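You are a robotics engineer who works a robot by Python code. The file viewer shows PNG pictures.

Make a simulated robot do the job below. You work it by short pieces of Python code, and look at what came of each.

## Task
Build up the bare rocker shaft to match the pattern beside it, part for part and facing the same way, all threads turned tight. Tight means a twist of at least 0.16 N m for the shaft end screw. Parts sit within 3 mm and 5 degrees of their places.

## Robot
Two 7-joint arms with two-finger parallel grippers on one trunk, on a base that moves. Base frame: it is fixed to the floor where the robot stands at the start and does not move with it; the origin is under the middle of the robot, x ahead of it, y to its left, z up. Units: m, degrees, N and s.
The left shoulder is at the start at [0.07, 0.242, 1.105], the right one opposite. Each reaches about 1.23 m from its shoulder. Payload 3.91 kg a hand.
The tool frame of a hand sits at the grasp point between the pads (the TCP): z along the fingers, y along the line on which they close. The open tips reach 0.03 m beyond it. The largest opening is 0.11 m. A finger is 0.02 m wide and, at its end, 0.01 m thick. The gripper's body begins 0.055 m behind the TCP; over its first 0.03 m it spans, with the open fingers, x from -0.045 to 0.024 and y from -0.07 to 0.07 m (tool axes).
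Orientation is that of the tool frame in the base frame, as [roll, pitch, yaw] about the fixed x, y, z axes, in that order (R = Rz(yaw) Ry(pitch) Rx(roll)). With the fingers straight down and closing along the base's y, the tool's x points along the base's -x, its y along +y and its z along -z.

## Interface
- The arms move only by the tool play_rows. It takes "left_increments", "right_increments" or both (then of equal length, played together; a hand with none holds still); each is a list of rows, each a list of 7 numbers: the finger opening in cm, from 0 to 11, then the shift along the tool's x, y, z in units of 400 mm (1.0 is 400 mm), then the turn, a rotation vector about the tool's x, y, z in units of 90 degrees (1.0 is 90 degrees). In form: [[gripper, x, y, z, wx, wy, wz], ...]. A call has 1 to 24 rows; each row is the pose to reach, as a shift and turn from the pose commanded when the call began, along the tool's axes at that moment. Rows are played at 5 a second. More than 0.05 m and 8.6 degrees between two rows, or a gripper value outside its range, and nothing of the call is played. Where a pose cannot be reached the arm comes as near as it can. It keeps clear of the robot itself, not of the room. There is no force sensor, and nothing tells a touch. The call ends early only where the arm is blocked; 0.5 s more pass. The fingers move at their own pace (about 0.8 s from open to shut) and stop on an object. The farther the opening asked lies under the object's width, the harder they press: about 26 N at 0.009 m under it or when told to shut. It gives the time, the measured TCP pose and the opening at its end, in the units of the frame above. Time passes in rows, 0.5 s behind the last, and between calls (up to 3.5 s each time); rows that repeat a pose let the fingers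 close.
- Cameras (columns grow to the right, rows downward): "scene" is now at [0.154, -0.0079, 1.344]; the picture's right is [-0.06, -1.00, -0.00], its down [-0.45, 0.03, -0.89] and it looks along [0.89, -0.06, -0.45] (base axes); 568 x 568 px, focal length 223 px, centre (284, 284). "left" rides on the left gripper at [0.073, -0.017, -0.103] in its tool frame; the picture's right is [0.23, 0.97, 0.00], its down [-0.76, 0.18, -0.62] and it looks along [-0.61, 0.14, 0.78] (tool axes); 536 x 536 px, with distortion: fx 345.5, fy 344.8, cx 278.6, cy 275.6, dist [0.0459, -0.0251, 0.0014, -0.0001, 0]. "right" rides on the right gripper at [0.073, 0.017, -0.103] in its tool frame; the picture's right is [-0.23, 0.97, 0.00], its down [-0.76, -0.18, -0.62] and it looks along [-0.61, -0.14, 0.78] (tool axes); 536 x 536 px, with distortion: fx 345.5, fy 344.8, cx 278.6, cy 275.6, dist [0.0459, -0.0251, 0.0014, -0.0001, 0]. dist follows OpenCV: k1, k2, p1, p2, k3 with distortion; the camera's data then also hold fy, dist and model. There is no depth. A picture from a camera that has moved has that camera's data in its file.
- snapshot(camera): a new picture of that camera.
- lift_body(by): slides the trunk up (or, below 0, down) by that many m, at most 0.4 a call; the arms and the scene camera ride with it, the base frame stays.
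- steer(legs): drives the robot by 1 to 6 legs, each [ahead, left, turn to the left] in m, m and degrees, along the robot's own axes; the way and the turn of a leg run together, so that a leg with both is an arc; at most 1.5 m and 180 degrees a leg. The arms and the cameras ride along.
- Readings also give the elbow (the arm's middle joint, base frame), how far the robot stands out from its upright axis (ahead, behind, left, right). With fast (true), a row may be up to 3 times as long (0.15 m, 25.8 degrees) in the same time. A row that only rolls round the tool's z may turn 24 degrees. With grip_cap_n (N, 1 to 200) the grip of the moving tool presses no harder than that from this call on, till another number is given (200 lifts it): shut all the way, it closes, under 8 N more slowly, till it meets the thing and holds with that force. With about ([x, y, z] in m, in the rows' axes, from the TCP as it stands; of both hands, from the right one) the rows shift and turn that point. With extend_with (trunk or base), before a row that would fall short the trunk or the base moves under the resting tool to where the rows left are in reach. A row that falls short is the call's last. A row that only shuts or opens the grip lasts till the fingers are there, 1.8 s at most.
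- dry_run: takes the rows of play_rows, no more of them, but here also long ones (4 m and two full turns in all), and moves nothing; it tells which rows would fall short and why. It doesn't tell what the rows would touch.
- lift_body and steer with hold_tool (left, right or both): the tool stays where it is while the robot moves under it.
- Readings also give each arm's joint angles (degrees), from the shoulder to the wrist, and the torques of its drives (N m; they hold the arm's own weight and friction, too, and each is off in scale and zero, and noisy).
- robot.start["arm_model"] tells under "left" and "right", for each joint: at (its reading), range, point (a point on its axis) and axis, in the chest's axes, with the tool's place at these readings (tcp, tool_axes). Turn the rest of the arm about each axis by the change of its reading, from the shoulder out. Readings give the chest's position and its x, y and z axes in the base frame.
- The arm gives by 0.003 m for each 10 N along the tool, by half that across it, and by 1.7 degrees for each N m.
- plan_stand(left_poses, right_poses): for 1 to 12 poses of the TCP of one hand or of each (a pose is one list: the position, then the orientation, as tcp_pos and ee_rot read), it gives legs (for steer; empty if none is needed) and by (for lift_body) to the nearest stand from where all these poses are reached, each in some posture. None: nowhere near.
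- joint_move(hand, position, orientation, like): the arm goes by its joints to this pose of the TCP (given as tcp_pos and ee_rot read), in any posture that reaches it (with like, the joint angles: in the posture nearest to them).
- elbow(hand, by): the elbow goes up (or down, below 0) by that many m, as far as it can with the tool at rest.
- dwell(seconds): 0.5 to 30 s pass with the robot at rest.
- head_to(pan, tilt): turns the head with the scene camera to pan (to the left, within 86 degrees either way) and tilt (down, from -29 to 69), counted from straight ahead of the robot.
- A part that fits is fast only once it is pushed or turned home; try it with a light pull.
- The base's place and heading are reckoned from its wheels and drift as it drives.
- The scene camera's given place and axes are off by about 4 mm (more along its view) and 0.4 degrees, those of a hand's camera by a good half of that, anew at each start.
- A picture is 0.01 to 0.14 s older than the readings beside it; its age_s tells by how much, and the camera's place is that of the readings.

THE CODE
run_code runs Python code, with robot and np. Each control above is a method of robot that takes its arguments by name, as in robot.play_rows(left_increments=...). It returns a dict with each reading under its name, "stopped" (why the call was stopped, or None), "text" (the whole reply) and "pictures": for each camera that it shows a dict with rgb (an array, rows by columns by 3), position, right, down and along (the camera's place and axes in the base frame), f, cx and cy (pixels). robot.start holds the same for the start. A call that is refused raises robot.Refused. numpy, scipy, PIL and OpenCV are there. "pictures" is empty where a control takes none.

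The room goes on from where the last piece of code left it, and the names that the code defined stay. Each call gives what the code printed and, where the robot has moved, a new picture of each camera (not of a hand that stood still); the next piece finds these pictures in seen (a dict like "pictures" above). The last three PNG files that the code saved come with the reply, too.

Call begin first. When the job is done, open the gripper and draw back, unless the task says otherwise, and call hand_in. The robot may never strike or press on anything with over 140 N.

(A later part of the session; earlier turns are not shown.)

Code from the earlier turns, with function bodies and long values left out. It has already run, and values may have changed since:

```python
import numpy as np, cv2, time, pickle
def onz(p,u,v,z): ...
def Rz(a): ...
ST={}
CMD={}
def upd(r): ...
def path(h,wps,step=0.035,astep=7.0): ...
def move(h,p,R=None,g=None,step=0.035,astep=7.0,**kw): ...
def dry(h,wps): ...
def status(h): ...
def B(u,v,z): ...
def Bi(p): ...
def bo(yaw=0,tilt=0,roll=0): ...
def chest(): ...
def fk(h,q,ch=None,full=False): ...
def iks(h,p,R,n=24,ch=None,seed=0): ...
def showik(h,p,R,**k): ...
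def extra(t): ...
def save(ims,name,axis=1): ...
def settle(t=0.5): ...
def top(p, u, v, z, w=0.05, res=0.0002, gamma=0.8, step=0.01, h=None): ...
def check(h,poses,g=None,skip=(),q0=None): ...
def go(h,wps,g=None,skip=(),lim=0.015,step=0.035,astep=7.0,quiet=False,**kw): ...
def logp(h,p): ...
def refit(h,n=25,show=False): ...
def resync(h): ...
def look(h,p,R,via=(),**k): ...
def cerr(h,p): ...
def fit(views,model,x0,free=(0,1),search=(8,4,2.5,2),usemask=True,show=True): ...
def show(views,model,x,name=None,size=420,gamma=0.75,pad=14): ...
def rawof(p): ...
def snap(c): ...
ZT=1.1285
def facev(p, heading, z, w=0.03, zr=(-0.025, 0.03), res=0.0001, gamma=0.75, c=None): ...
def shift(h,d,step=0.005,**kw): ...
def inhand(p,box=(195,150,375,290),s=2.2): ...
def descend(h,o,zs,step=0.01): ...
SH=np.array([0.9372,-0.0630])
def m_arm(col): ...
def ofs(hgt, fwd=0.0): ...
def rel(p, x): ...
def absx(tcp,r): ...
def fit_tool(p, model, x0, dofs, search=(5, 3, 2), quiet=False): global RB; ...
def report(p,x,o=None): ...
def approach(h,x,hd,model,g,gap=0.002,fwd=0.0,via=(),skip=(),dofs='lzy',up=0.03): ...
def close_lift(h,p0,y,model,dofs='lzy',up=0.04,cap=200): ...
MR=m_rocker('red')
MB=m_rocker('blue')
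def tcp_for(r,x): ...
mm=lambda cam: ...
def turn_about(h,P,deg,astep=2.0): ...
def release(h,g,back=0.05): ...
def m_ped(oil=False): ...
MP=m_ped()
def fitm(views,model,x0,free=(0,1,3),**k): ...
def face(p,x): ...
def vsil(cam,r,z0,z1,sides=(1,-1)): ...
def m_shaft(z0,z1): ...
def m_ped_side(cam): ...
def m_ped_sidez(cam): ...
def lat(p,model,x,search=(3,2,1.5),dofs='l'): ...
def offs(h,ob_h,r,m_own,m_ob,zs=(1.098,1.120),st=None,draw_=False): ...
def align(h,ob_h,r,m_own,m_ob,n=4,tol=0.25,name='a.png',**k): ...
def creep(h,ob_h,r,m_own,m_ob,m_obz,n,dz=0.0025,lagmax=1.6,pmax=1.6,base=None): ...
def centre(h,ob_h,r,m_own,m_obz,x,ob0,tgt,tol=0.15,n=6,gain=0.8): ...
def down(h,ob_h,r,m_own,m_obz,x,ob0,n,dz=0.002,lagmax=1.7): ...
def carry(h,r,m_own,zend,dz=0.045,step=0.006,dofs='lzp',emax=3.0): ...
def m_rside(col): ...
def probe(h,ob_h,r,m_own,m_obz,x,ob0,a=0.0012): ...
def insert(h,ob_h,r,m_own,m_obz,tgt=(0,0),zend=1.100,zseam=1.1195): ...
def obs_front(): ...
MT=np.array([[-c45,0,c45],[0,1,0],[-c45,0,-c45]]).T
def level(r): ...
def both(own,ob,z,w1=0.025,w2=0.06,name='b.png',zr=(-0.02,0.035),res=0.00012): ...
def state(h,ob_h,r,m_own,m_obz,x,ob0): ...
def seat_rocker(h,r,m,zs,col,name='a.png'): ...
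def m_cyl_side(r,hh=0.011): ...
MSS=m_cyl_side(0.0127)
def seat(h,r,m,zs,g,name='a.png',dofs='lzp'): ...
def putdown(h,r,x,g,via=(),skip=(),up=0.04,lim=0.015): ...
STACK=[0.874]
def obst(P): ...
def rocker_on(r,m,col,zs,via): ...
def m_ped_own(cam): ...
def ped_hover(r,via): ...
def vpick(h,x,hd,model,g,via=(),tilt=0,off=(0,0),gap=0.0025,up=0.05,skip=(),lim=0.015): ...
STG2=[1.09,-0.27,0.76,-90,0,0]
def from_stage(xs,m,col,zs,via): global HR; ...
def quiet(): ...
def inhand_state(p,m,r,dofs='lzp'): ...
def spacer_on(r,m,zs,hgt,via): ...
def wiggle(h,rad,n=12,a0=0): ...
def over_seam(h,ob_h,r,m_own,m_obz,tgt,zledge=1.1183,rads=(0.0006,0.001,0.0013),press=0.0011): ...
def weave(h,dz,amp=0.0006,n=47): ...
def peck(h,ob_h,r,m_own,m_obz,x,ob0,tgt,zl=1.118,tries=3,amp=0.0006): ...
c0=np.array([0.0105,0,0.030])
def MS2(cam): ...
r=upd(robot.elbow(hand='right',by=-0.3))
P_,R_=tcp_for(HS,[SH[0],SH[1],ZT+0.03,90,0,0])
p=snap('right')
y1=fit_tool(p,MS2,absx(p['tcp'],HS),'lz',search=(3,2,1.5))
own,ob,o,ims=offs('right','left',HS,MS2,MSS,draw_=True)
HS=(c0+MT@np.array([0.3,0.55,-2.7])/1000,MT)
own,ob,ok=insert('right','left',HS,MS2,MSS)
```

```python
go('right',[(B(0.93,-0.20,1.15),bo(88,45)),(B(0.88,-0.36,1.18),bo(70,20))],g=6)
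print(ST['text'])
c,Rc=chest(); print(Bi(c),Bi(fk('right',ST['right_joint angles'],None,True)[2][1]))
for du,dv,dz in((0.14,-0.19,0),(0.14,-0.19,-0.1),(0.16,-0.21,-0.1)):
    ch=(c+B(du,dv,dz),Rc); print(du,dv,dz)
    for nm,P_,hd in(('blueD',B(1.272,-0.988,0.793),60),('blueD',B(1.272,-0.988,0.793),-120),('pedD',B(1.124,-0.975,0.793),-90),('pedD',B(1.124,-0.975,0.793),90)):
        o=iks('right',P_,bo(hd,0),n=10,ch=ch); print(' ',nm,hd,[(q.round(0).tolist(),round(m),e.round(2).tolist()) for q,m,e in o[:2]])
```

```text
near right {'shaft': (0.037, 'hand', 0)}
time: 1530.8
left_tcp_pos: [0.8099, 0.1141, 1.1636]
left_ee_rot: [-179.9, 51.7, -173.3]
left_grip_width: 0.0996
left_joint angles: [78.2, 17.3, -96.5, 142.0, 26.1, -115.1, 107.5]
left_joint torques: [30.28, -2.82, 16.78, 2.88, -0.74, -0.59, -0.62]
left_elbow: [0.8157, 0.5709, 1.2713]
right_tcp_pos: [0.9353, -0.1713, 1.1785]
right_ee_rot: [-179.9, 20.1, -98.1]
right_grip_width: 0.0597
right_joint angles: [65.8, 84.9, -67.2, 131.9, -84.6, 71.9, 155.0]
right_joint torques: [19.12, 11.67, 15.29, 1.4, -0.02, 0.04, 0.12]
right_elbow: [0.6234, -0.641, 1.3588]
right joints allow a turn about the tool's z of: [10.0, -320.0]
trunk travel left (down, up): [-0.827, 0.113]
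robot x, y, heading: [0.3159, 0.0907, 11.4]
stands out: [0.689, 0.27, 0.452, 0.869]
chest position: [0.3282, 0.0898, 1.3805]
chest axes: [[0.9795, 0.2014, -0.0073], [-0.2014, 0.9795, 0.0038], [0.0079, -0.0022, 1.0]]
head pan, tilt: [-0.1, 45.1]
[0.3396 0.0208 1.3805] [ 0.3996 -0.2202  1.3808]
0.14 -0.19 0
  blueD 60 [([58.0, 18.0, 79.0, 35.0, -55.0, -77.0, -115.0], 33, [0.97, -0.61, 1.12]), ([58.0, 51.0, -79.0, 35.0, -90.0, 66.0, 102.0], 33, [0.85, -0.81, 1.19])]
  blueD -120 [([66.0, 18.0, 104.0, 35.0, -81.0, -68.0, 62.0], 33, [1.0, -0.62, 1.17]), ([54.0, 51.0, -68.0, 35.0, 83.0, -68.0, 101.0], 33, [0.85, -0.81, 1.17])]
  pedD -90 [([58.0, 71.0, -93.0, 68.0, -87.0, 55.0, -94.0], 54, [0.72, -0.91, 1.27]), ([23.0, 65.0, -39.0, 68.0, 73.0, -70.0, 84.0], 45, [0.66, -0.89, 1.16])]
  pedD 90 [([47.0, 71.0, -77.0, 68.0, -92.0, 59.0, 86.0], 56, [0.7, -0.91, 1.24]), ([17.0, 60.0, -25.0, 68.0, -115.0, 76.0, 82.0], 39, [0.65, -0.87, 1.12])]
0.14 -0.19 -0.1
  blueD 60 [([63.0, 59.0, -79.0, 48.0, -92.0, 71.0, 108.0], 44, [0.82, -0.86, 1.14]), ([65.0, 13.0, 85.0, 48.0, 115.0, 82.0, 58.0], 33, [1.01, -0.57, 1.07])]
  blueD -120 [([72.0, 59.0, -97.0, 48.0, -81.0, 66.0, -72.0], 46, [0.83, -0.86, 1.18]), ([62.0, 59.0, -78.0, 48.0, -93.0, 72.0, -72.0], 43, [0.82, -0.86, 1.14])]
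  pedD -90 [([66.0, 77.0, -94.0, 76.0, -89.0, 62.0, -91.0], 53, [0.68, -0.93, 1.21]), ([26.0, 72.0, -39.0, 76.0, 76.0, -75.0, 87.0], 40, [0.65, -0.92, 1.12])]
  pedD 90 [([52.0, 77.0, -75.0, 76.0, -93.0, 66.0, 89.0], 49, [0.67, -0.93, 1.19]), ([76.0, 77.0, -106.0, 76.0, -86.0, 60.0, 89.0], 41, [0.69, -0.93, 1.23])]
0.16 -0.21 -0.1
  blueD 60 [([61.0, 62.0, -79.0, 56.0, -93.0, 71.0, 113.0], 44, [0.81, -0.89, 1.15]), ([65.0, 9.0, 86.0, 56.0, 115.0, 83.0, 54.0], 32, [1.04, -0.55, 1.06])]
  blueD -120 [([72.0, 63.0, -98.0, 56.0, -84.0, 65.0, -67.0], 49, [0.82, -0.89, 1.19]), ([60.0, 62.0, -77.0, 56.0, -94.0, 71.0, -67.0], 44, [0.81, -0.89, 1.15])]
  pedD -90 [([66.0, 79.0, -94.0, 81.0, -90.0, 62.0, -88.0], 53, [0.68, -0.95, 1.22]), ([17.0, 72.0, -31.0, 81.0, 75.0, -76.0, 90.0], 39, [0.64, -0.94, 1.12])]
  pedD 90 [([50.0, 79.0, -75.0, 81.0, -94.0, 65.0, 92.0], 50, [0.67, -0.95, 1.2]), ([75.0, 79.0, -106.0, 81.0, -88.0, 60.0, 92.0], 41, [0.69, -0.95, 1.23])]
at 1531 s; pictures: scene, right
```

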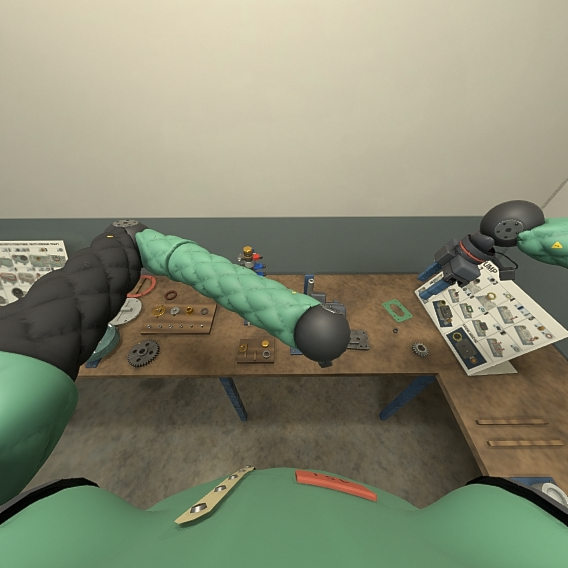

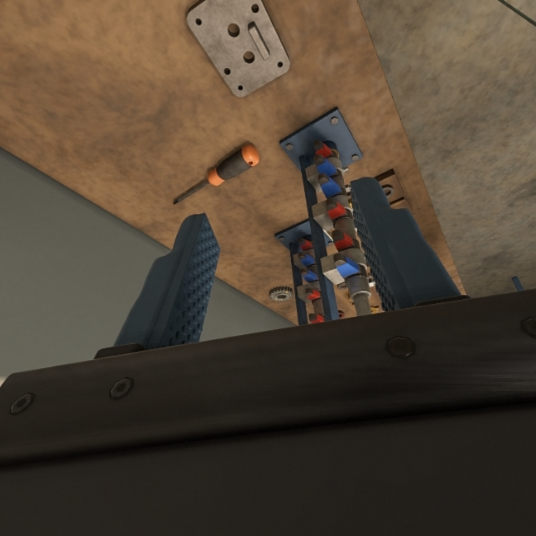

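```python
go('left',[(B(0.80,-0.05,0.98),bo(-5,45)),(B(0.78,0.25,0.98),bo(-15,35)),(B(0.72,0.52,1.02),bo(-25,20))],g=8); status('left')
HOME=np.array(ST['robot x, y, heading']); print(HOME)
r=upd(robot.steer(legs=[[0.155,-0.17,0]])); print(r['stopped'],extra(r['text'])); print(ST['robot x, y, heading'],ST['stands out'])
resync('left'); p=resync('right'); status('right'); print(Bi(CMD['right'][0]),Bi(CMD['left'][0]))
```

```text
Traceback (most recent call last):
  File "code148", line 1, in <module>
    go('left',[(B(0.80,-0.05,0.98),bo(-5,45)),(B(0.78,0.25,0.98),bo(-15,35)),(B(0.72,0.52,1.02),bo(-25,20))],g=8); status('left')
    ~~^^^^^^^^^^^^^^^^^^^^^^^^^^^^^^^^^^^^^^^^^^^^^^^^^^^^^^^^^^^^^^^^^^^^^^^^^^^^^^^^^^^^^^^^^^^^^^^^^^^^^^^^^^^
RuntimeError: left hand would fall short: row 4, 5, 6, 7, 8 (row 4: joint 4 at its end (1 is at the shoulder); short by 0.038 m and 2.0 degrees; another posture of the arm reaches the last pose; with extend_with the robot looks for a place from which the rows are in reach)
at 1531 s; pictures: scene
```

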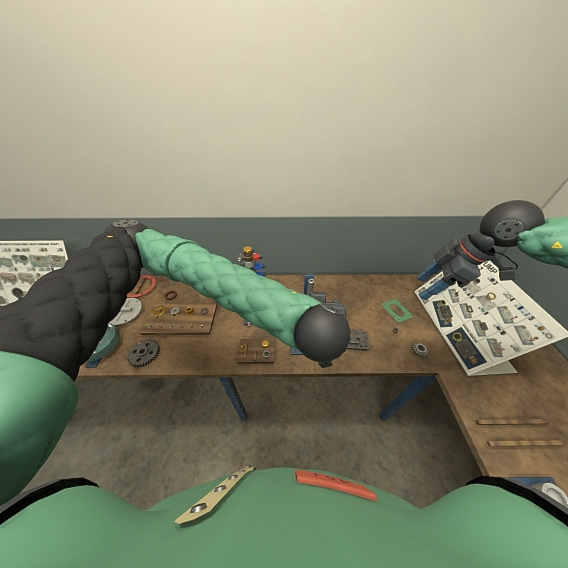

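```python
go('left',[(B(0.82,-0.05,0.93),bo(-5,45)),(B(0.84,0.25,0.93),bo(-15,35)),(B(0.80,0.58,0.98),bo(-25,15))],g=8); status('left')
HOME=np.array(ST['robot x, y, heading']); print(HOME)
r=upd(robot.steer(legs=[[0.155,-0.17,0]])); print(r['stopped'],extra(r['text'])); print(ST['robot x, y, heading'],ST['stands out'])
resync('left'); p=resync('right'); status('right'); print(Bi(CMD['right'][0]),Bi(CMD['left'][0]))
```

```text
left tcp [0.6662 0.7302 0.9778] [-179.9, 15.1, 166.8] w 0.0796 err mm [ 1.7 -1.1 -2.2] deg [-0.12 -0.08 -0.03] 
  q [85.9, 99.7, -113.9, 127.6, 70.5, -52.6, 7.4] elbow [0.1696, 0.8616, 1.3643]
[ 0.3159  0.0907 11.4   ]
None 
[0.5065, -0.0393, 11.2] [0.607, 0.27, 0.865, 0.864]
right tcp [ 1.12   -0.3046  1.1795] [179.8, 20.0, -98.2] w 0.0597 err mm [ 0.2 -0.1  0.1] deg [-0.02  0.03  0.03] 
  q [70.1, 85.0, -71.1, 131.3, -83.4, 72.1, 154.5] elbow [0.8075, -0.7725, 1.3563]
[ 1.0339 -0.527   1.1794] [0.9588 0.4094 0.9782]
at 1541 s; pictures: scene, right, left
```

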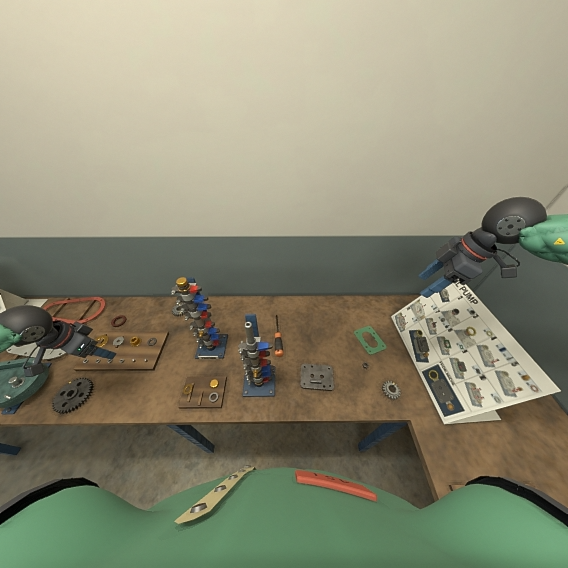

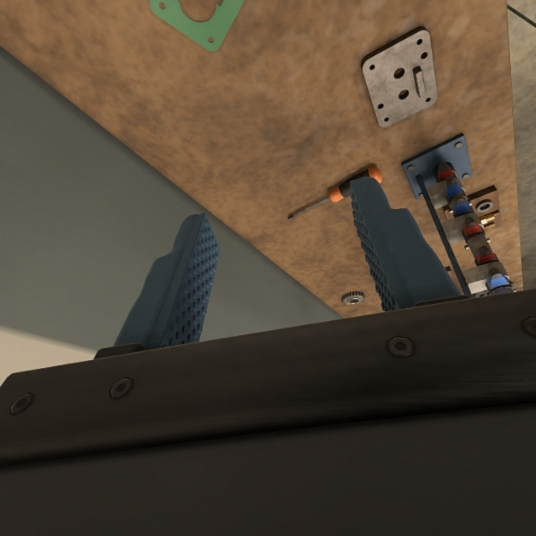

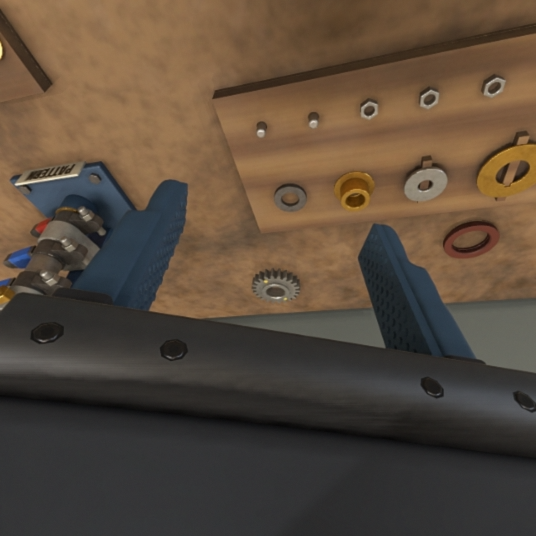

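```python
p=look('right',B(1.20,-0.955,0.97),bo(-60,0),via=[(B(1.10,-0.70,1.17),bo(20,5)),(B(1.16,-0.93,1.13),bo(-50,0))],g=9); status('right'); pc=p
save([top(p,1.22,-0.97,0.76,w=0.16,h=0.2,res=0.0005,step=0.02)],'a.png')
```

```text
Traceback (most recent call last):
  File "code150", line 1, in <module>
    p=look('right',B(1.20,-0.955,0.97),bo(-60,0),via=[(B(1.10,-0.70,1.17),bo(20,5)),(B(1.16,-0.93,1.13),bo(-50,0))],g=9); status('right'); pc=p
RuntimeError: right hand would fall short: row 3, 4, 5, 6, 7, 8 (row 3: joint 6, 7 at its end (1 is at the shoulder); short by 0.057 m and 17.0 degrees; another posture of the arm reaches the last pose; with extend_with the robot looks for a place from which the rows are in reach)
at 1541 s; pictures: scene
```

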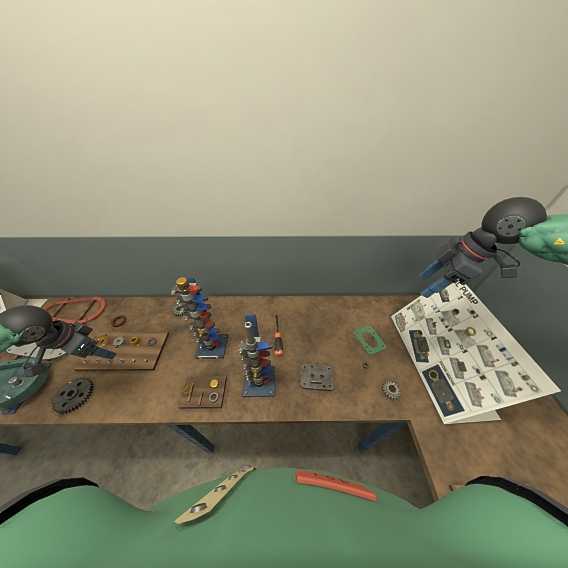

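```python
p=look('right',B(1.20,-0.955,0.97),bo(300,0),via=[(B(1.06,-0.56,1.17),bo(130,0)),(B(1.10,-0.70,1.16),bo(220,0)),(B(1.16,-0.93,1.13),bo(290,0))],g=9); status('right'); pc=p
save([top(p,1.22,-0.97,0.76,w=0.16,h=0.2,res=0.0005,step=0.02)],'a.png')
```

```text
Traceback (most recent call last):
  File "code151", line 1, in <module>
    p=look('right',B(1.20,-0.955,0.97),bo(300,0),via=[(B(1.06,-0.56,1.17),bo(130,0)),(B(1.10,-0.70,1.16),bo(220,0)),(B(1.16,-0.93,1.13),bo(290,0))],g=9); status('right'); pc=p
RuntimeError: right hand would fall short: row 9, 10, 11, 12 (row 9: joint 7 at its end (1 is at the shoulder); short by 0.026 m and 111.0 degrees; another posture of the arm reaches the last pose; with extend_with the robot looks for a place from which the rows are in reach)
at 1541 s; pictures: scene
```

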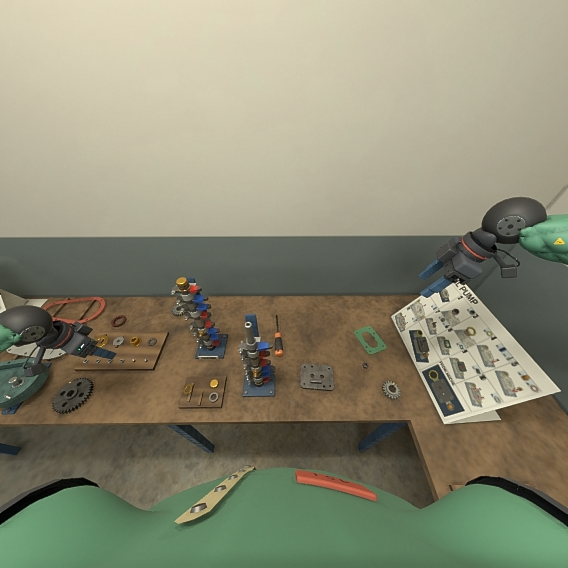

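```python
go('right',[(B(1.06,-0.56,1.17),bo(130,0)),(B(1.10,-0.70,1.16),bo(200,0))],g=9); status('right')
p=look('right',B(1.20,-0.955,0.97),bo(300,0),via=[(B(1.16,-0.93,1.13),bo(290,0))],g=9); status('right'); pc=p
save([top(p,1.22,-0.97,0.76,w=0.16,h=0.2,res=0.0005,step=0.02)],'a.png')
```

```text
right tcp [ 1.2224 -0.4622  1.1588] [-179.7, 0.1, 31.5] w 0.0896 err mm [ 2.5 -1.9 -1.2] deg [ 0.2   0.24 -0.3 ] 
  q [72.5, 83.7, -73.4, 114.0, -91.9, 89.8, 10.0] elbow [0.8189, -0.7683, 1.3554]
right tcp [ 1.3742 -0.6903  0.9684] [-179.9, 0.0, 131.9] w 0.0896 err mm [ 1.9 -0.3 -1. ] deg [-0.03  0.04 -0.04] 
  q [61.9, 73.9, -76.3, 71.9, -93.2, 74.7, -122.9] elbow [0.8871, -0.7295, 1.2966]
at 1551 s; pictures: scene, right, a.png
```

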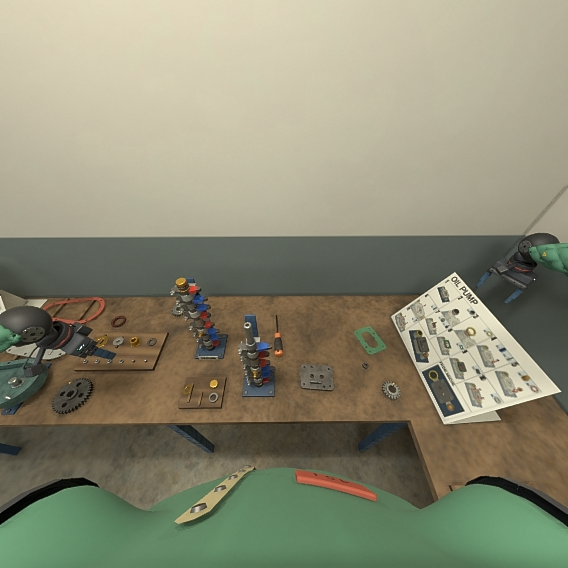

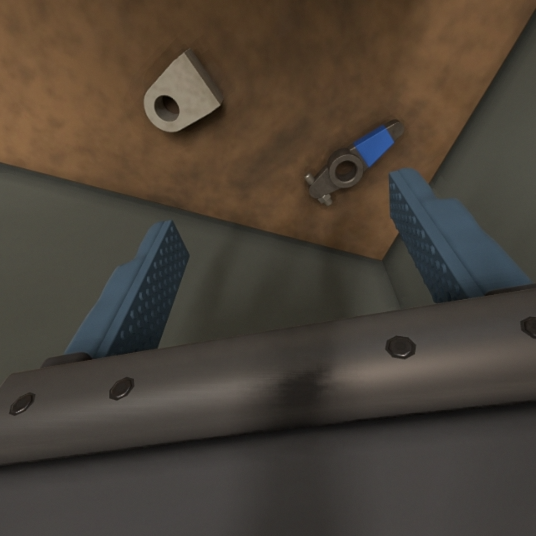

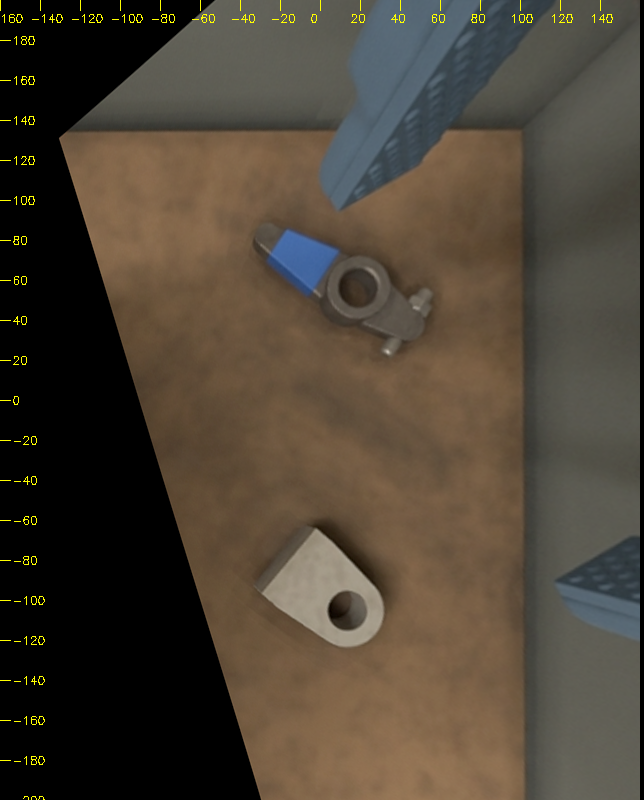

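```python
xd=fit([pc],MB,[1.268,-0.9835,0.76,61,0,0],free=(0,1,3)); xpd=fit([pc],MP,[1.119,-0.977,0.76,48,0,0],free=(0,1,3))
save(show([pc],MB,xd,size=330)+show([pc],MP,xpd,size=330),'a.png')
R=bo(xd[3]+193,0); P_=B(xd[0],xd[1],0.793); wps=[(B(1.24,-0.965,0.92),R),(P_+[0,0,0.045],R),(P_,R)]
print(check('right',path('right',wps),4.6)); print(dry('right',wps))
for nm,pt in(('cam',[0.098,0.044,-0.11]),('bl',[0.024,0.07,-0.07]),('fl',[-0.045,0.07,-0.07])): print(nm,Bi(P_+R@pt))
```

```text
fit [1270.8 -982.9  760.    58.1    0.     0. ] res px 0.24 n 176
fit [1120.1 -976.   760.    51.6    0.     0. ] res px 0.23 n 141
({'pattern': (0.663, 'upper', 12), 'shaft': (0.472, 'upper', 12), 'wall': (0.015, 'hand', 12), 'bench': (-0.003, 'hand', 12), 'card2': (1.381, 'upper', 0), 'card': (0.045, 'fore', 12), 'other': (0.796, 'upper', 0)}, 0.00010195287277902404, array([ 56.4394,  52.1916, -76.1287,  34.6725, -90.5355,  66.2024, -91.2825]))
every row is in reach
cam [ 1.3442 -0.9045  0.903 ]
bl [ 1.3448 -0.9829  0.863 ]
fl [ 1.3225 -1.0482  0.863 ]
at 1551 s; pictures: scene, a.png
```

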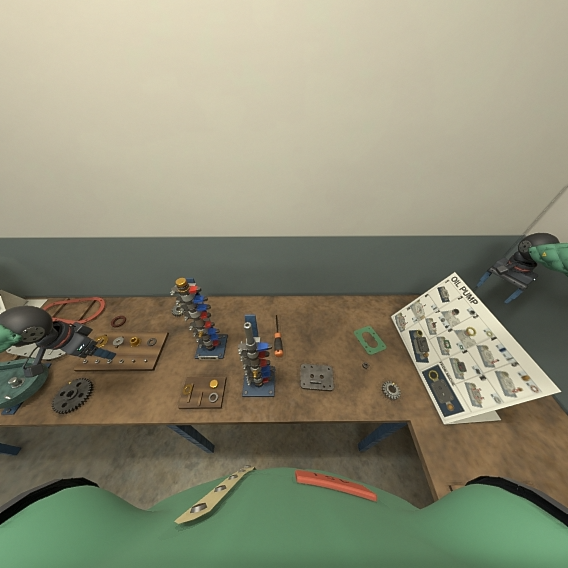

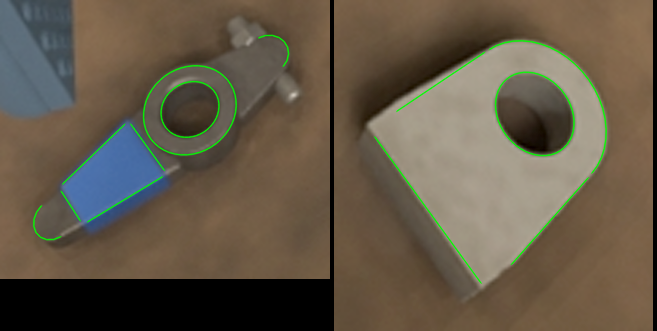

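```python
R=bo(xd[3]+194,0)
go('right',[(B(1.235,-0.97,0.93),R),(B(1.25,-0.975,0.85),R)],g=4.8,step=0.015); settle(); p=snap('right'); logp('right',p); refit('right')
xd=fit([p],MB,xd,free=(0,1,3)); print('edge',[Bi(onz(p,*a,0.76)) for a in [(450,100)]])
save([top(p,1.30,-1.0,0.76,w=0.08,h=0.08,res=0.0003,step=0.01)],'a.png'); print(cerr('right',p))
```

```text
near right {'wall': (0.036, 'hand', 12)}
fit [1271.1 -983.9  760.    58.4    0.     0. ] res px 0.27 n 164
edge [array([ 1.3391, -0.9924,  0.76  ])]
(array([-0. , -0.8,  0. ]), array([ 0.21,  0.  , -0.12]))
at 1555 s; pictures: scene, right, a.png
```

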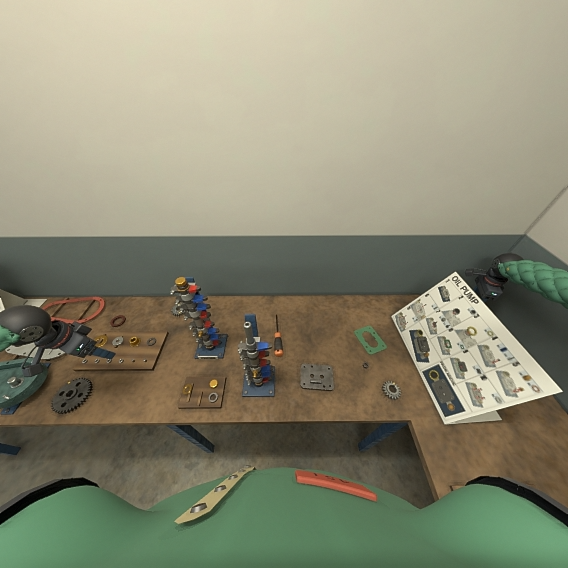

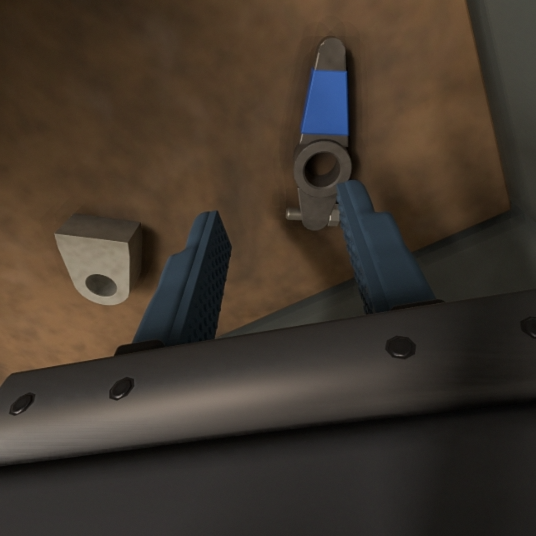

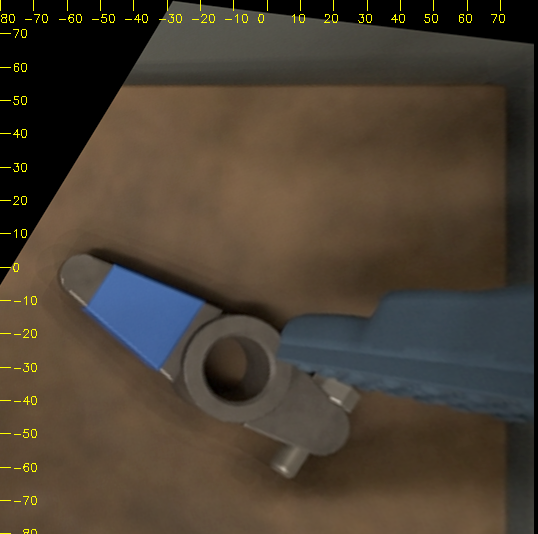

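```python
R=bo(xd[3]+194,0); move('right',B(xd[0],xd[1],0.84),R,step=0.004); settle(); print(cerr('right',snap('right')))
HV,ims=vpick('right',xd,xd[3]+194,MB,4.6,lim=0.008,up=0.03); save(ims,'a.png'); status('right')
shift('right',B(-0.03,0.01,0.05),step=0.01)
```

```text
(array([-1.5, -0. ,  1.1]), array([-0.17,  0.09, -0.05]))
near right {'wall': (0.015, 'hand', 0)}
fit [1271.4 -983.8  760.    58.4    0.     0. ] res px 0.27 n 176
fit [1271.3 -983.1  760.    58.2    0.     0. ] res px 0.33 n 176
tool [ 0.9 -0.1 32.9]
fit [1270.1 -981.9  788.2   57.6    0.1    0.2] res px 0.32 n 157
held [ 1.5 -0.  32.9] 0.0293 0.0293
right tcp [ 1.4444 -0.7023  0.8204] [-179.9, 0.1, 84.2] w 0.0293 err mm [-1.7  0.6 -2.1] deg [-0.09  0.11 -0.  ] 
  q [58.4, 57.3, -78.3, 43.5, -90.5, 67.2, -88.1] elbow [0.9809, -0.6347, 1.2095]
at 1567 s; pictures: scene, right, a.png
```

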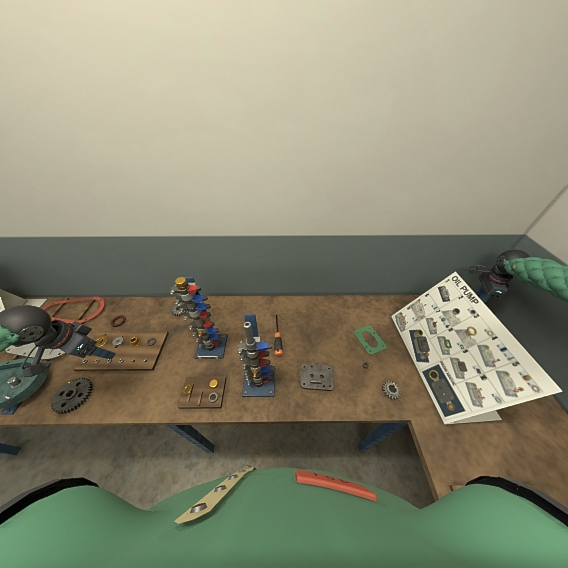

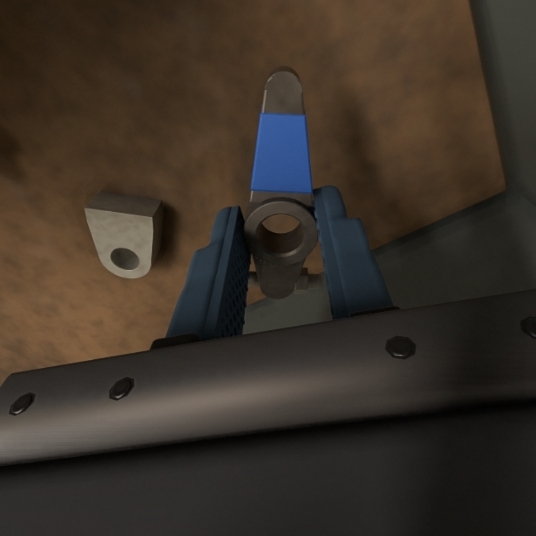

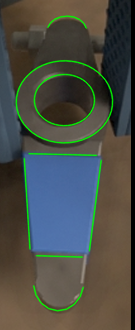

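```python
via=[(B(1.21,-0.96,1.0),bo(250,0)),(B(1.18,-0.94,1.13),bo(240,0)),(B(1.13,-0.66,1.13),bo(190,0)),(B(1.09,-0.40,1.02),bo(130,0)),(B(1.09,-0.28,0.90),bo(104,0))]
p=putdown('right',HV,STG2,4.6,via=via); status('right')
xsB=fit([p],MB,STG2,free=(0,1,3)); show([p],MB,xsB,'a.png',size=330)
```

```text
right tcp [ 1.1209 -0.0383  0.8396] [179.8, 0.5, -63.6] w 0.0465 err mm [-0.7  1.8  1.2] deg [ 0.28  0.26 -0.19] 
  q [51.7, 42.3, -83.2, 112.2, -123.3, 82.4, 145.5] elbow [1.0177, -0.5249, 1.1162]
fit [1089.4 -269.   760.   -89.1    0.     0. ] res px 0.48 n 176
at 1581 s; pictures: scene, right, a.png
```

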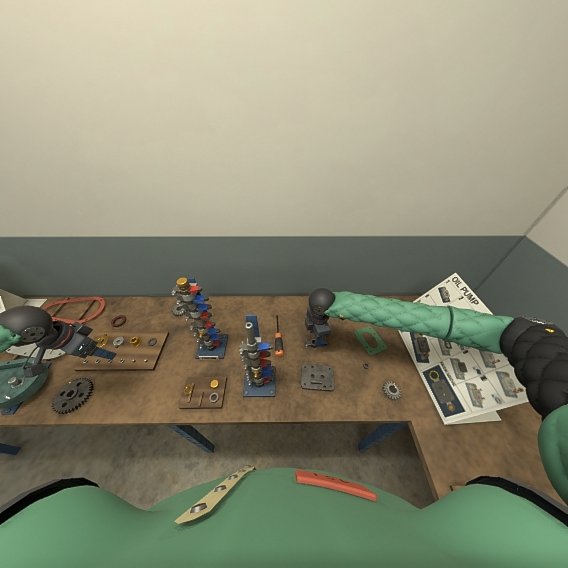

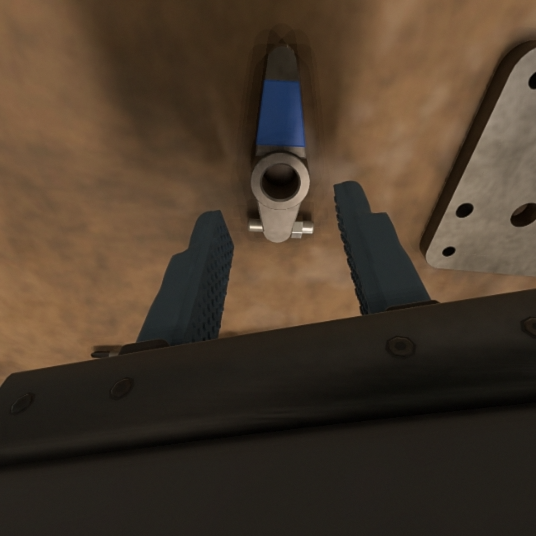

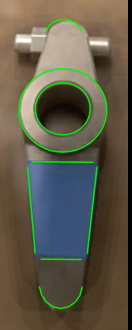

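```python
shift('right',[0,0,0.06],step=0.02)
r=upd(robot.elbow(hand='right',by=0.12)); print(r['stopped'],extra(r['text'])); status('right')
go('right',[(B(1.09,-0.38,1.02),bo(130,0)),(B(1.12,-0.62,1.14),bo(180,0)),(B(1.12,-0.93,1.13),bo(230,0))],g=5.2); status('right')
HV,ims=vpick('right',xpd,xpd[3]+180,MP,5.2,off=(0.006,0),gap=0.004,via=[(B(1.12,-0.965,0.95),bo(231,0))],lim=0.012); save(ims,'a.png'); status('right')
```

```text
None 
right tcp [ 1.1205 -0.0392  0.8987] [179.9, 0.4, -63.7] w 0.0465 err mm [-1.1  0.9  0.3] deg [ 0.23  0.12 -0.29] 
  q [74.9, 42.8, -105.7, 116.6, -112.4, 72.1, 154.0] elbow [1.0846, -0.5159, 1.2576]
right tcp [ 1.2877 -0.6801  1.1306] [-180.0, 0.0, 62.0] w 0.0527 err mm [1.2 1.2 0.6] deg [0.  0.  0.2] 
  q [94.9, 86.9, -100.4, 91.0, -89.9, 84.2, -46.4] elbow [0.7902, -0.7771, 1.373]
near right {'wall': (0.028, 'hand', 9)}
fit [1118.7 -975.4  760.    49.9    0.     0. ] res px 0.24 n 141
fit [1119.2 -976.2  760.    50.     0.     0. ] res px 0.25 n 141
tool [-4.1  0.1 33.5]
fit [1119.1 -977.1  809.    50.     0.1    0.2] res px 0.26 n 105
held [-4.3 -0.2 33.5] 0.0366 0.0366
right tcp [ 1.2972 -0.7244  0.8422] [-179.9, 0.0, 63.5] w 0.0366 err mm [-0.4 -1.6 -1.8] deg [0.04 0.09 0.14] 
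  q [77.7, 75.6, -114.0, 73.1, -81.5, 54.7, -56.5] elbow [0.8811, -0.7365, 1.3232]
at 1598 s; pictures: scene, right, a.png
```

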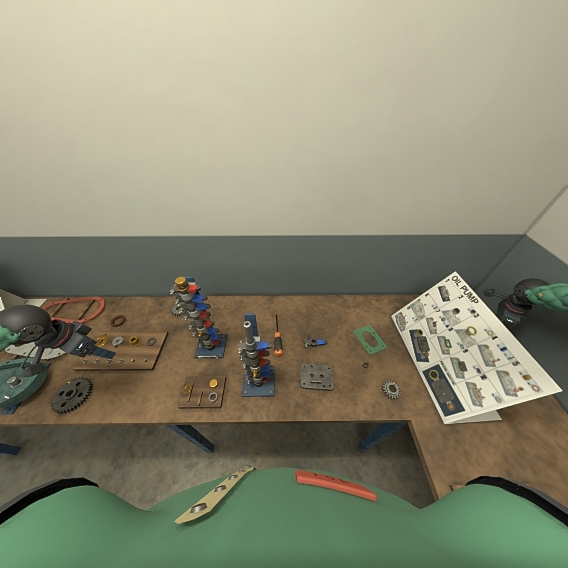

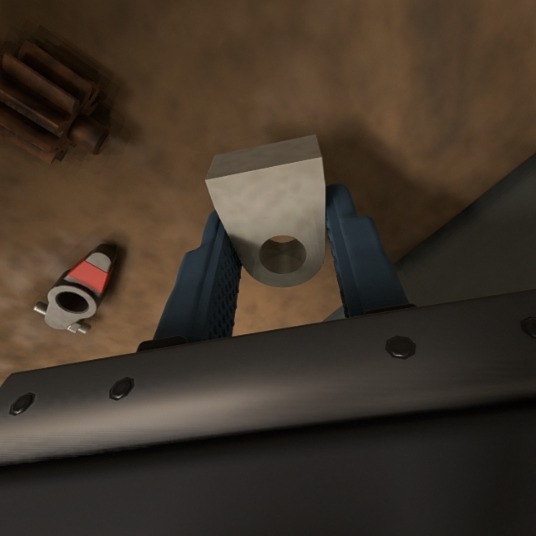

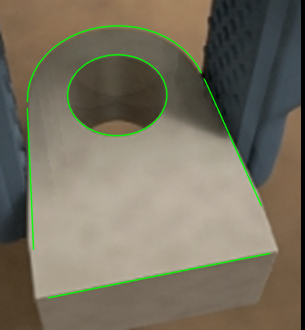

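```python
go('right',[(B(1.12,-0.965,0.97),bo(231,0)),(B(1.12,-0.93,1.13),bo(228,0)),(B(1.08,-0.62,1.14),bo(200,0)),(B(0.93,-0.36,1.0),bo(182,0))]); status('right'); print(Bi(np.array(ST['right_elbow'])))
STP=[0.865,-0.20,0.76,0,0,0]; P_,R_=tcp_for(HV,STP); wps=[(B(0.875,-0.24,0.88),R_),(P_+[0,0,0.04],R_),(P_,R_)]
print(check('right',path('right',wps),5.2)); print(dry('right',wps))
```

```text
near right {'wall': (0.028, 'hand', 0)}
right tcp [ 0.9845 -0.1602  0.9995] [179.9, 0.0, 13.8] w 0.0366 err mm [ 0.5  2.  -0.5] deg [-0.1  -0.02  0.  ] 
  q [79.9, 60.3, -108.3, 141.4, -115.0, 77.6, 82.4] elbow [0.992, -0.6504, 1.3158]
[ 0.838  -0.8395  1.3158]
({'pattern': (0.267, 'hand', 7), 'shaft': (0.027, 'hand', 9), 'wall': (0.193, 'upper', 0), 'bench': (-0.003, 'hand', 9), 'card2': (1.069, 'hand', 7), 'card': (0.098, 'upper', 9), 'other': (0.482, 'hand', 7)}, 2.3139159614095673e-06, array([  60.5608,   35.3656, -114.391 ,  126.1255, -135.4171,   74.4792,  100.7308]))
every row is in reach
at 1605 s; pictures: scene, right
```

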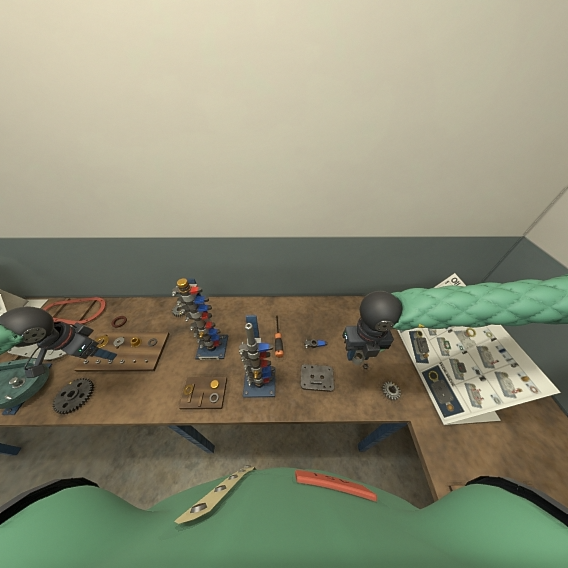

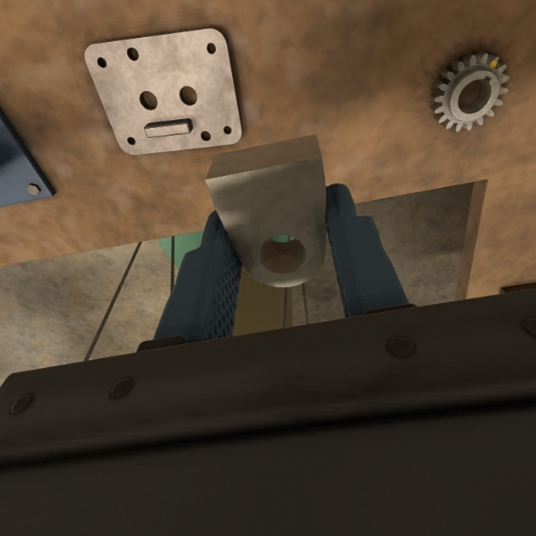

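```python
p=snap('right'); cs=[Bi(onz(p,*a,0.768)) for a in[(126,154),(242,142),(224,28),(85,45)]]; print(np.round(cs,3))
STP=[min(0.865,cs[0][0]-0.05),-0.198,0.76,0,0,0]; print(STP)
go('right',[(B(0.875,-0.25,0.90),R_)]); print(Bi(np.array(ST['right_elbow'])))
p=putdown('right',HV,STP,5.2); status('right'); print(Bi(np.array(ST['right_elbow'])))
xsP=fit([p],MP,STP,free=(0,1,3)); show([p],MP,xsP,'a.png',size=330)
```

```text
[[ 0.915 -0.209  0.768]
 [ 0.905 -0.319  0.768]
 [ 0.99  -0.328  0.768]
 [ 1.001 -0.218  0.768]]
[np.float64(0.8649410384318568), -0.198, 0.76, 0, 0, 0]
[ 0.9321 -0.7363  1.2092]
near right {'shaft': (0.026, 'hand', 2)}
right tcp [ 0.891  -0.0165  0.8395] [-179.9, 0.1, 13.3] w 0.0527 err mm [-0.3 -0.3  0.5] deg [ 0.06  0.11 -0.15] 
  q [63.1, 36.1, -112.6, 131.1, -132.9, 78.0, 102.5] elbow [1.072, -0.4689, 1.1595]
[ 0.9535 -0.6782  1.1595]
fit [ 863.8 -199.   760.    -0.4    0.     0. ] res px 0.25 n 141
at 1613 s; pictures: scene, right, a.png
```

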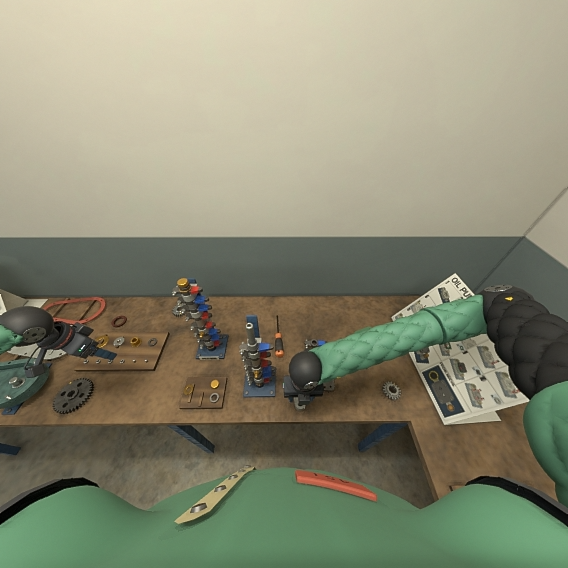

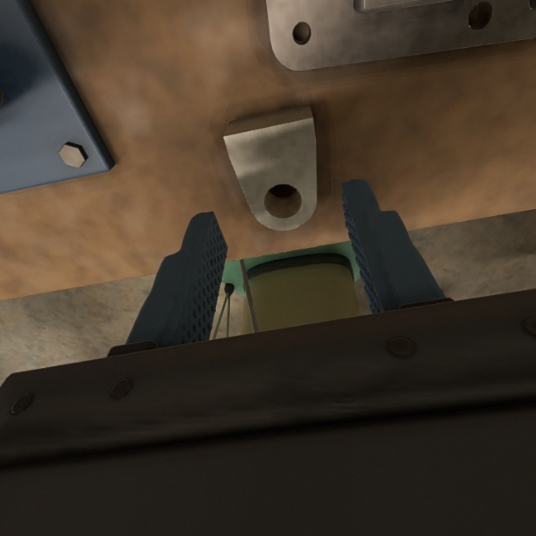

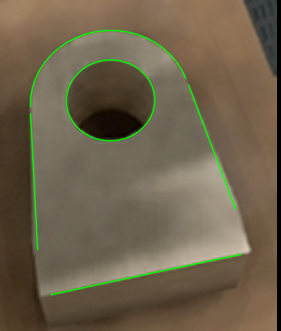

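```python
go('right',[(B(0.88,-0.24,0.90),R_),(B(0.96,-0.36,1.0),bo(180,0)),(B(1.02,-0.62,1.14),bo(180,0)),(B(0.99,-0.93,1.13),bo(178,0))],g=4.6); status('right'); print(Bi(np.array(ST['right_elbow'])),ST['stands out'])
p=look('right',B(0.972,-0.94,0.93),bo(177,0)); print(Bi(np.array(ST['right_elbow'])))
xrb=fit([p],MR,[0.9704,-0.922,0.76,-3,0,0],free=(0,1,3)); save(show([p],MR,xrb,size=300)+[top(p,0.97,-0.90,0.76,w=0.1,res=0.0005,step=0.02)],'a.png')
```

```text
near right {'shaft': (0.031, 'hand', 0)}
right tcp [ 1.1608 -0.708   1.1289] [-179.8, -0.1, 9.9] w 0.0453 err mm [ 1.5 -0.1 -1.1] deg [ 0.21 -0.06  0.1 ] 
  q [86.7, 100.6, -92.5, 104.2, -90.8, 84.0, 5.3] elbow [0.6672, -0.806, 1.3714]
[ 0.4883 -0.9254  1.3714] [0.61, 0.27, 0.864, 0.866]
[ 0.5324 -0.9268  1.3692]
fit [ 972.1 -919.8  760.    -2.2    0.     0. ] res px 0.25 n 163
at 1623 s; pictures: scene, right, a.png
```

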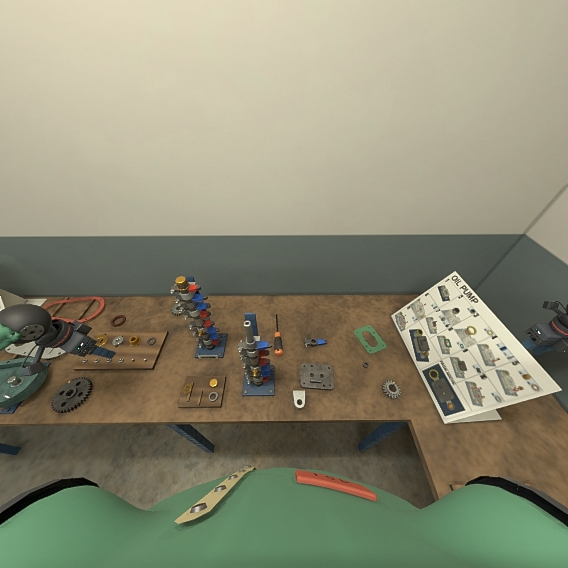

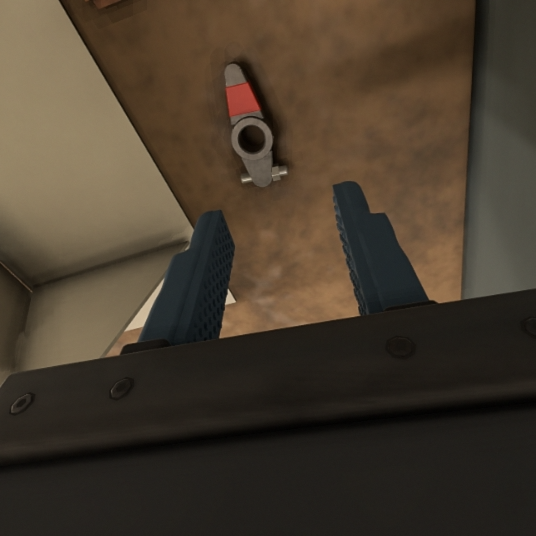

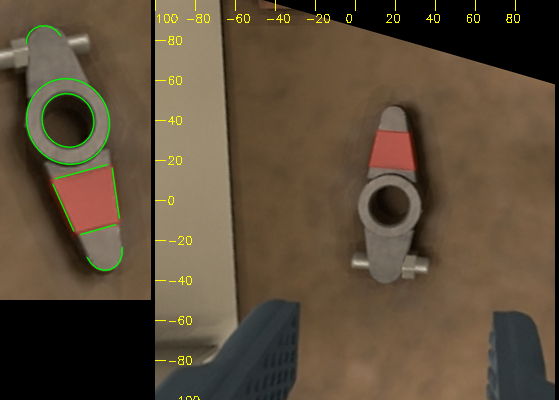

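```python
HV,ims=vpick('right',xrb,xrb[3]+180,MR,4.6,lim=0.012); save(ims,'b.png'); status('right')
go('right',[(B(0.975,-0.94,0.95),bo(177,0)),(B(1.0,-0.93,1.13),bo(175,0)),(B(1.10,-0.64,1.14),bo(150,0)),(B(1.17,-0.40,1.02),bo(110,0))]); status('right'); print(Bi(np.array(ST['right_elbow'])))
STG3=[1.18,-0.27,0.76,-90,0,0]
p=putdown('right',HV,STG3,4.6,via=[(B(1.18,-0.28,0.90),bo(90,0))]); status('right'); print(Bi(np.array(ST['right_elbow'])))
xsR=fit([p],MR,STG3,free=(0,1,3)); show([p],MR,xsR,'a.png',size=330)
```

```text
near right {'card': (0.033, 'hand', 2)}
fit [ 972.7 -919.3  760.    -2.3    0.     0. ] res px 0.25 n 163
fit [ 973.4 -919.6  760.    -2.5    0.     0. ] res px 0.43 n 163
tool [ 1.7 -1.  32.4]
fit [ 973.4 -919.7  809.4   -3.    -0.3    0.2] res px 0.45 n 147
held [ 1.9  0.3 32.4] 0.0295 0.0295
right tcp [ 1.1396 -0.7006  0.8422] [179.9, 0.0, 9.4] w 0.0295 err mm [ 0.   1.1 -0.3] deg [-0.1  -0.02 -0.16] 
  q [65.3, 90.2, -104.0, 95.6, -94.5, 51.3, 9.1] elbow [0.7561, -0.7899, 1.3455]
near right {'card': (0.038, 'hand', 0)}
right tcp [ 1.2271 -0.1542  1.0227] [-179.6, 0.0, -58.2] w 0.0295 err mm [ 0.  -1.9  2.7] deg [ 0.21 -0.34  0.  ] 
  q [76.3, 55.4, -90.3, 114.4, -102.4, 82.2, 129.5] elbow [1.0285, -0.6177, 1.289]
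[ 0.8804 -0.815   1.289 ]
right tcp [ 1.2105 -0.0204  0.8392] [180.0, -0.2, -77.5] w 0.0454 err mm [0.5 0.7 1.3] deg [-0.14  0.19  0.02] 
  q [64.8, 38.8, -94.4, 101.8, -114.4, 74.8, 156.3] elbow [1.0771, -0.4891, 1.1782]
[ 0.9543 -0.699   1.1782]
fit [1181.1 -268.3  760.   -88.7    0.     0. ] res px 0.46 n 163
at 1646 s; pictures: scene, right, b.png, a.png
```

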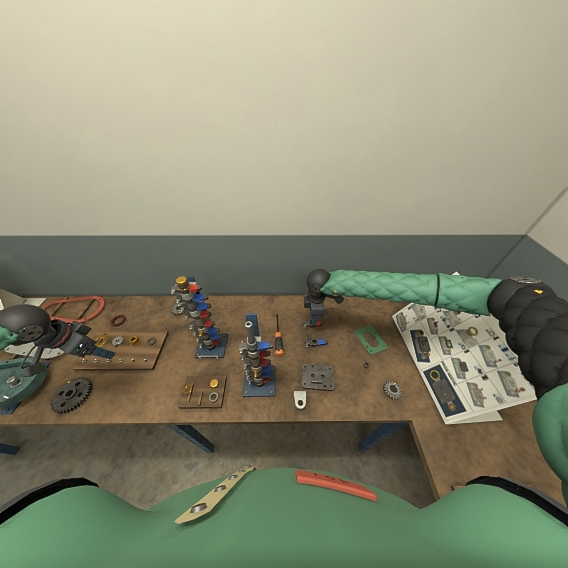

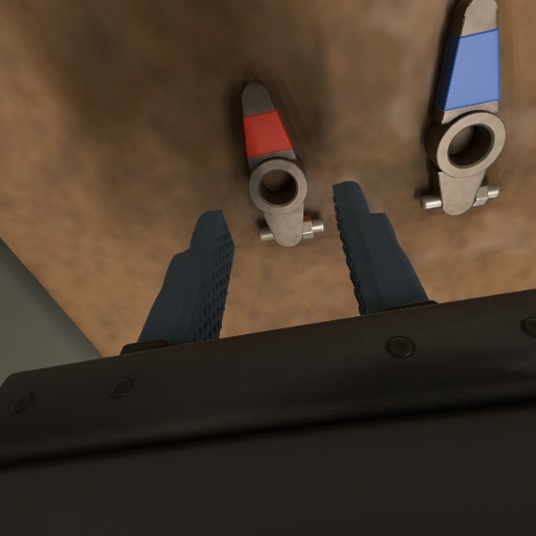

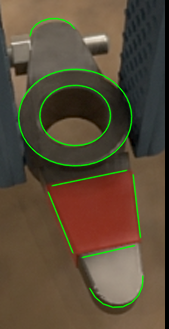

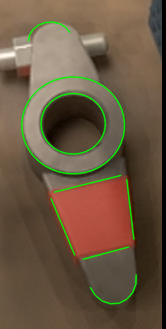

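```python
go('right',[(B(1.18,-0.29,0.92),bo(92,0)),(B(1.10,-0.48,1.15),bo(95,20))],g=8)
now=np.array(ST['robot x, y, heading']); d=Rz(-now[2])[:2,:2]@(HOME[:2]-now[:2]); print(d)
r=upd(robot.steer(legs=[[float(d[0]),float(d[1]),0]])); print(r['stopped'],extra(r['text'])); print(ST['robot x, y, heading'],HOME)
resync('left'); resync('right')
pr=look('right',B(0.94,-0.21,1.17),bo(90,50),g=11); status('right')
go('left',[(B(0.84,0.25,0.93),bo(-15,35))],g=10); obs_front(); pl=snap('left')
ms=m_shaft(1.06,1.115); xsh=fit([pr,pl],ms,[SH[0],SH[1],0,0,0,0],free=(0,1),search=(8,5,3,2)); print(SH)
save([facev(pr,0,1.10,w=0.03,zr=(-0.06,0.04),res=0.0002),facev(pl,0,1.10,w=0.03,zr=(-0.06,0.04),res=0.0002)],'a.png')
```

```text
[-0.1612  0.1646]
None 
[0.3172, 0.0873, 11.7] [ 0.3159  0.0907 11.4   ]
right tcp [ 0.9643 -0.0129  1.1691] [-179.5, 50.1, -77.8] w 0.1094 err mm [ 1.   0.3 -0.6] deg [ 0.12 -0.15 -0.01] 
  q [68.6, 70.7, -74.3, 123.1, -61.7, 53.0, 128.3] elbow [0.727, -0.5865, 1.3019]
fit [935.9 -65.    0.    0.    0.    0. ] res px 0.30 n 168
[ 0.9372 -0.063 ]
at 1663 s; pictures: scene, right, left, a.png
```

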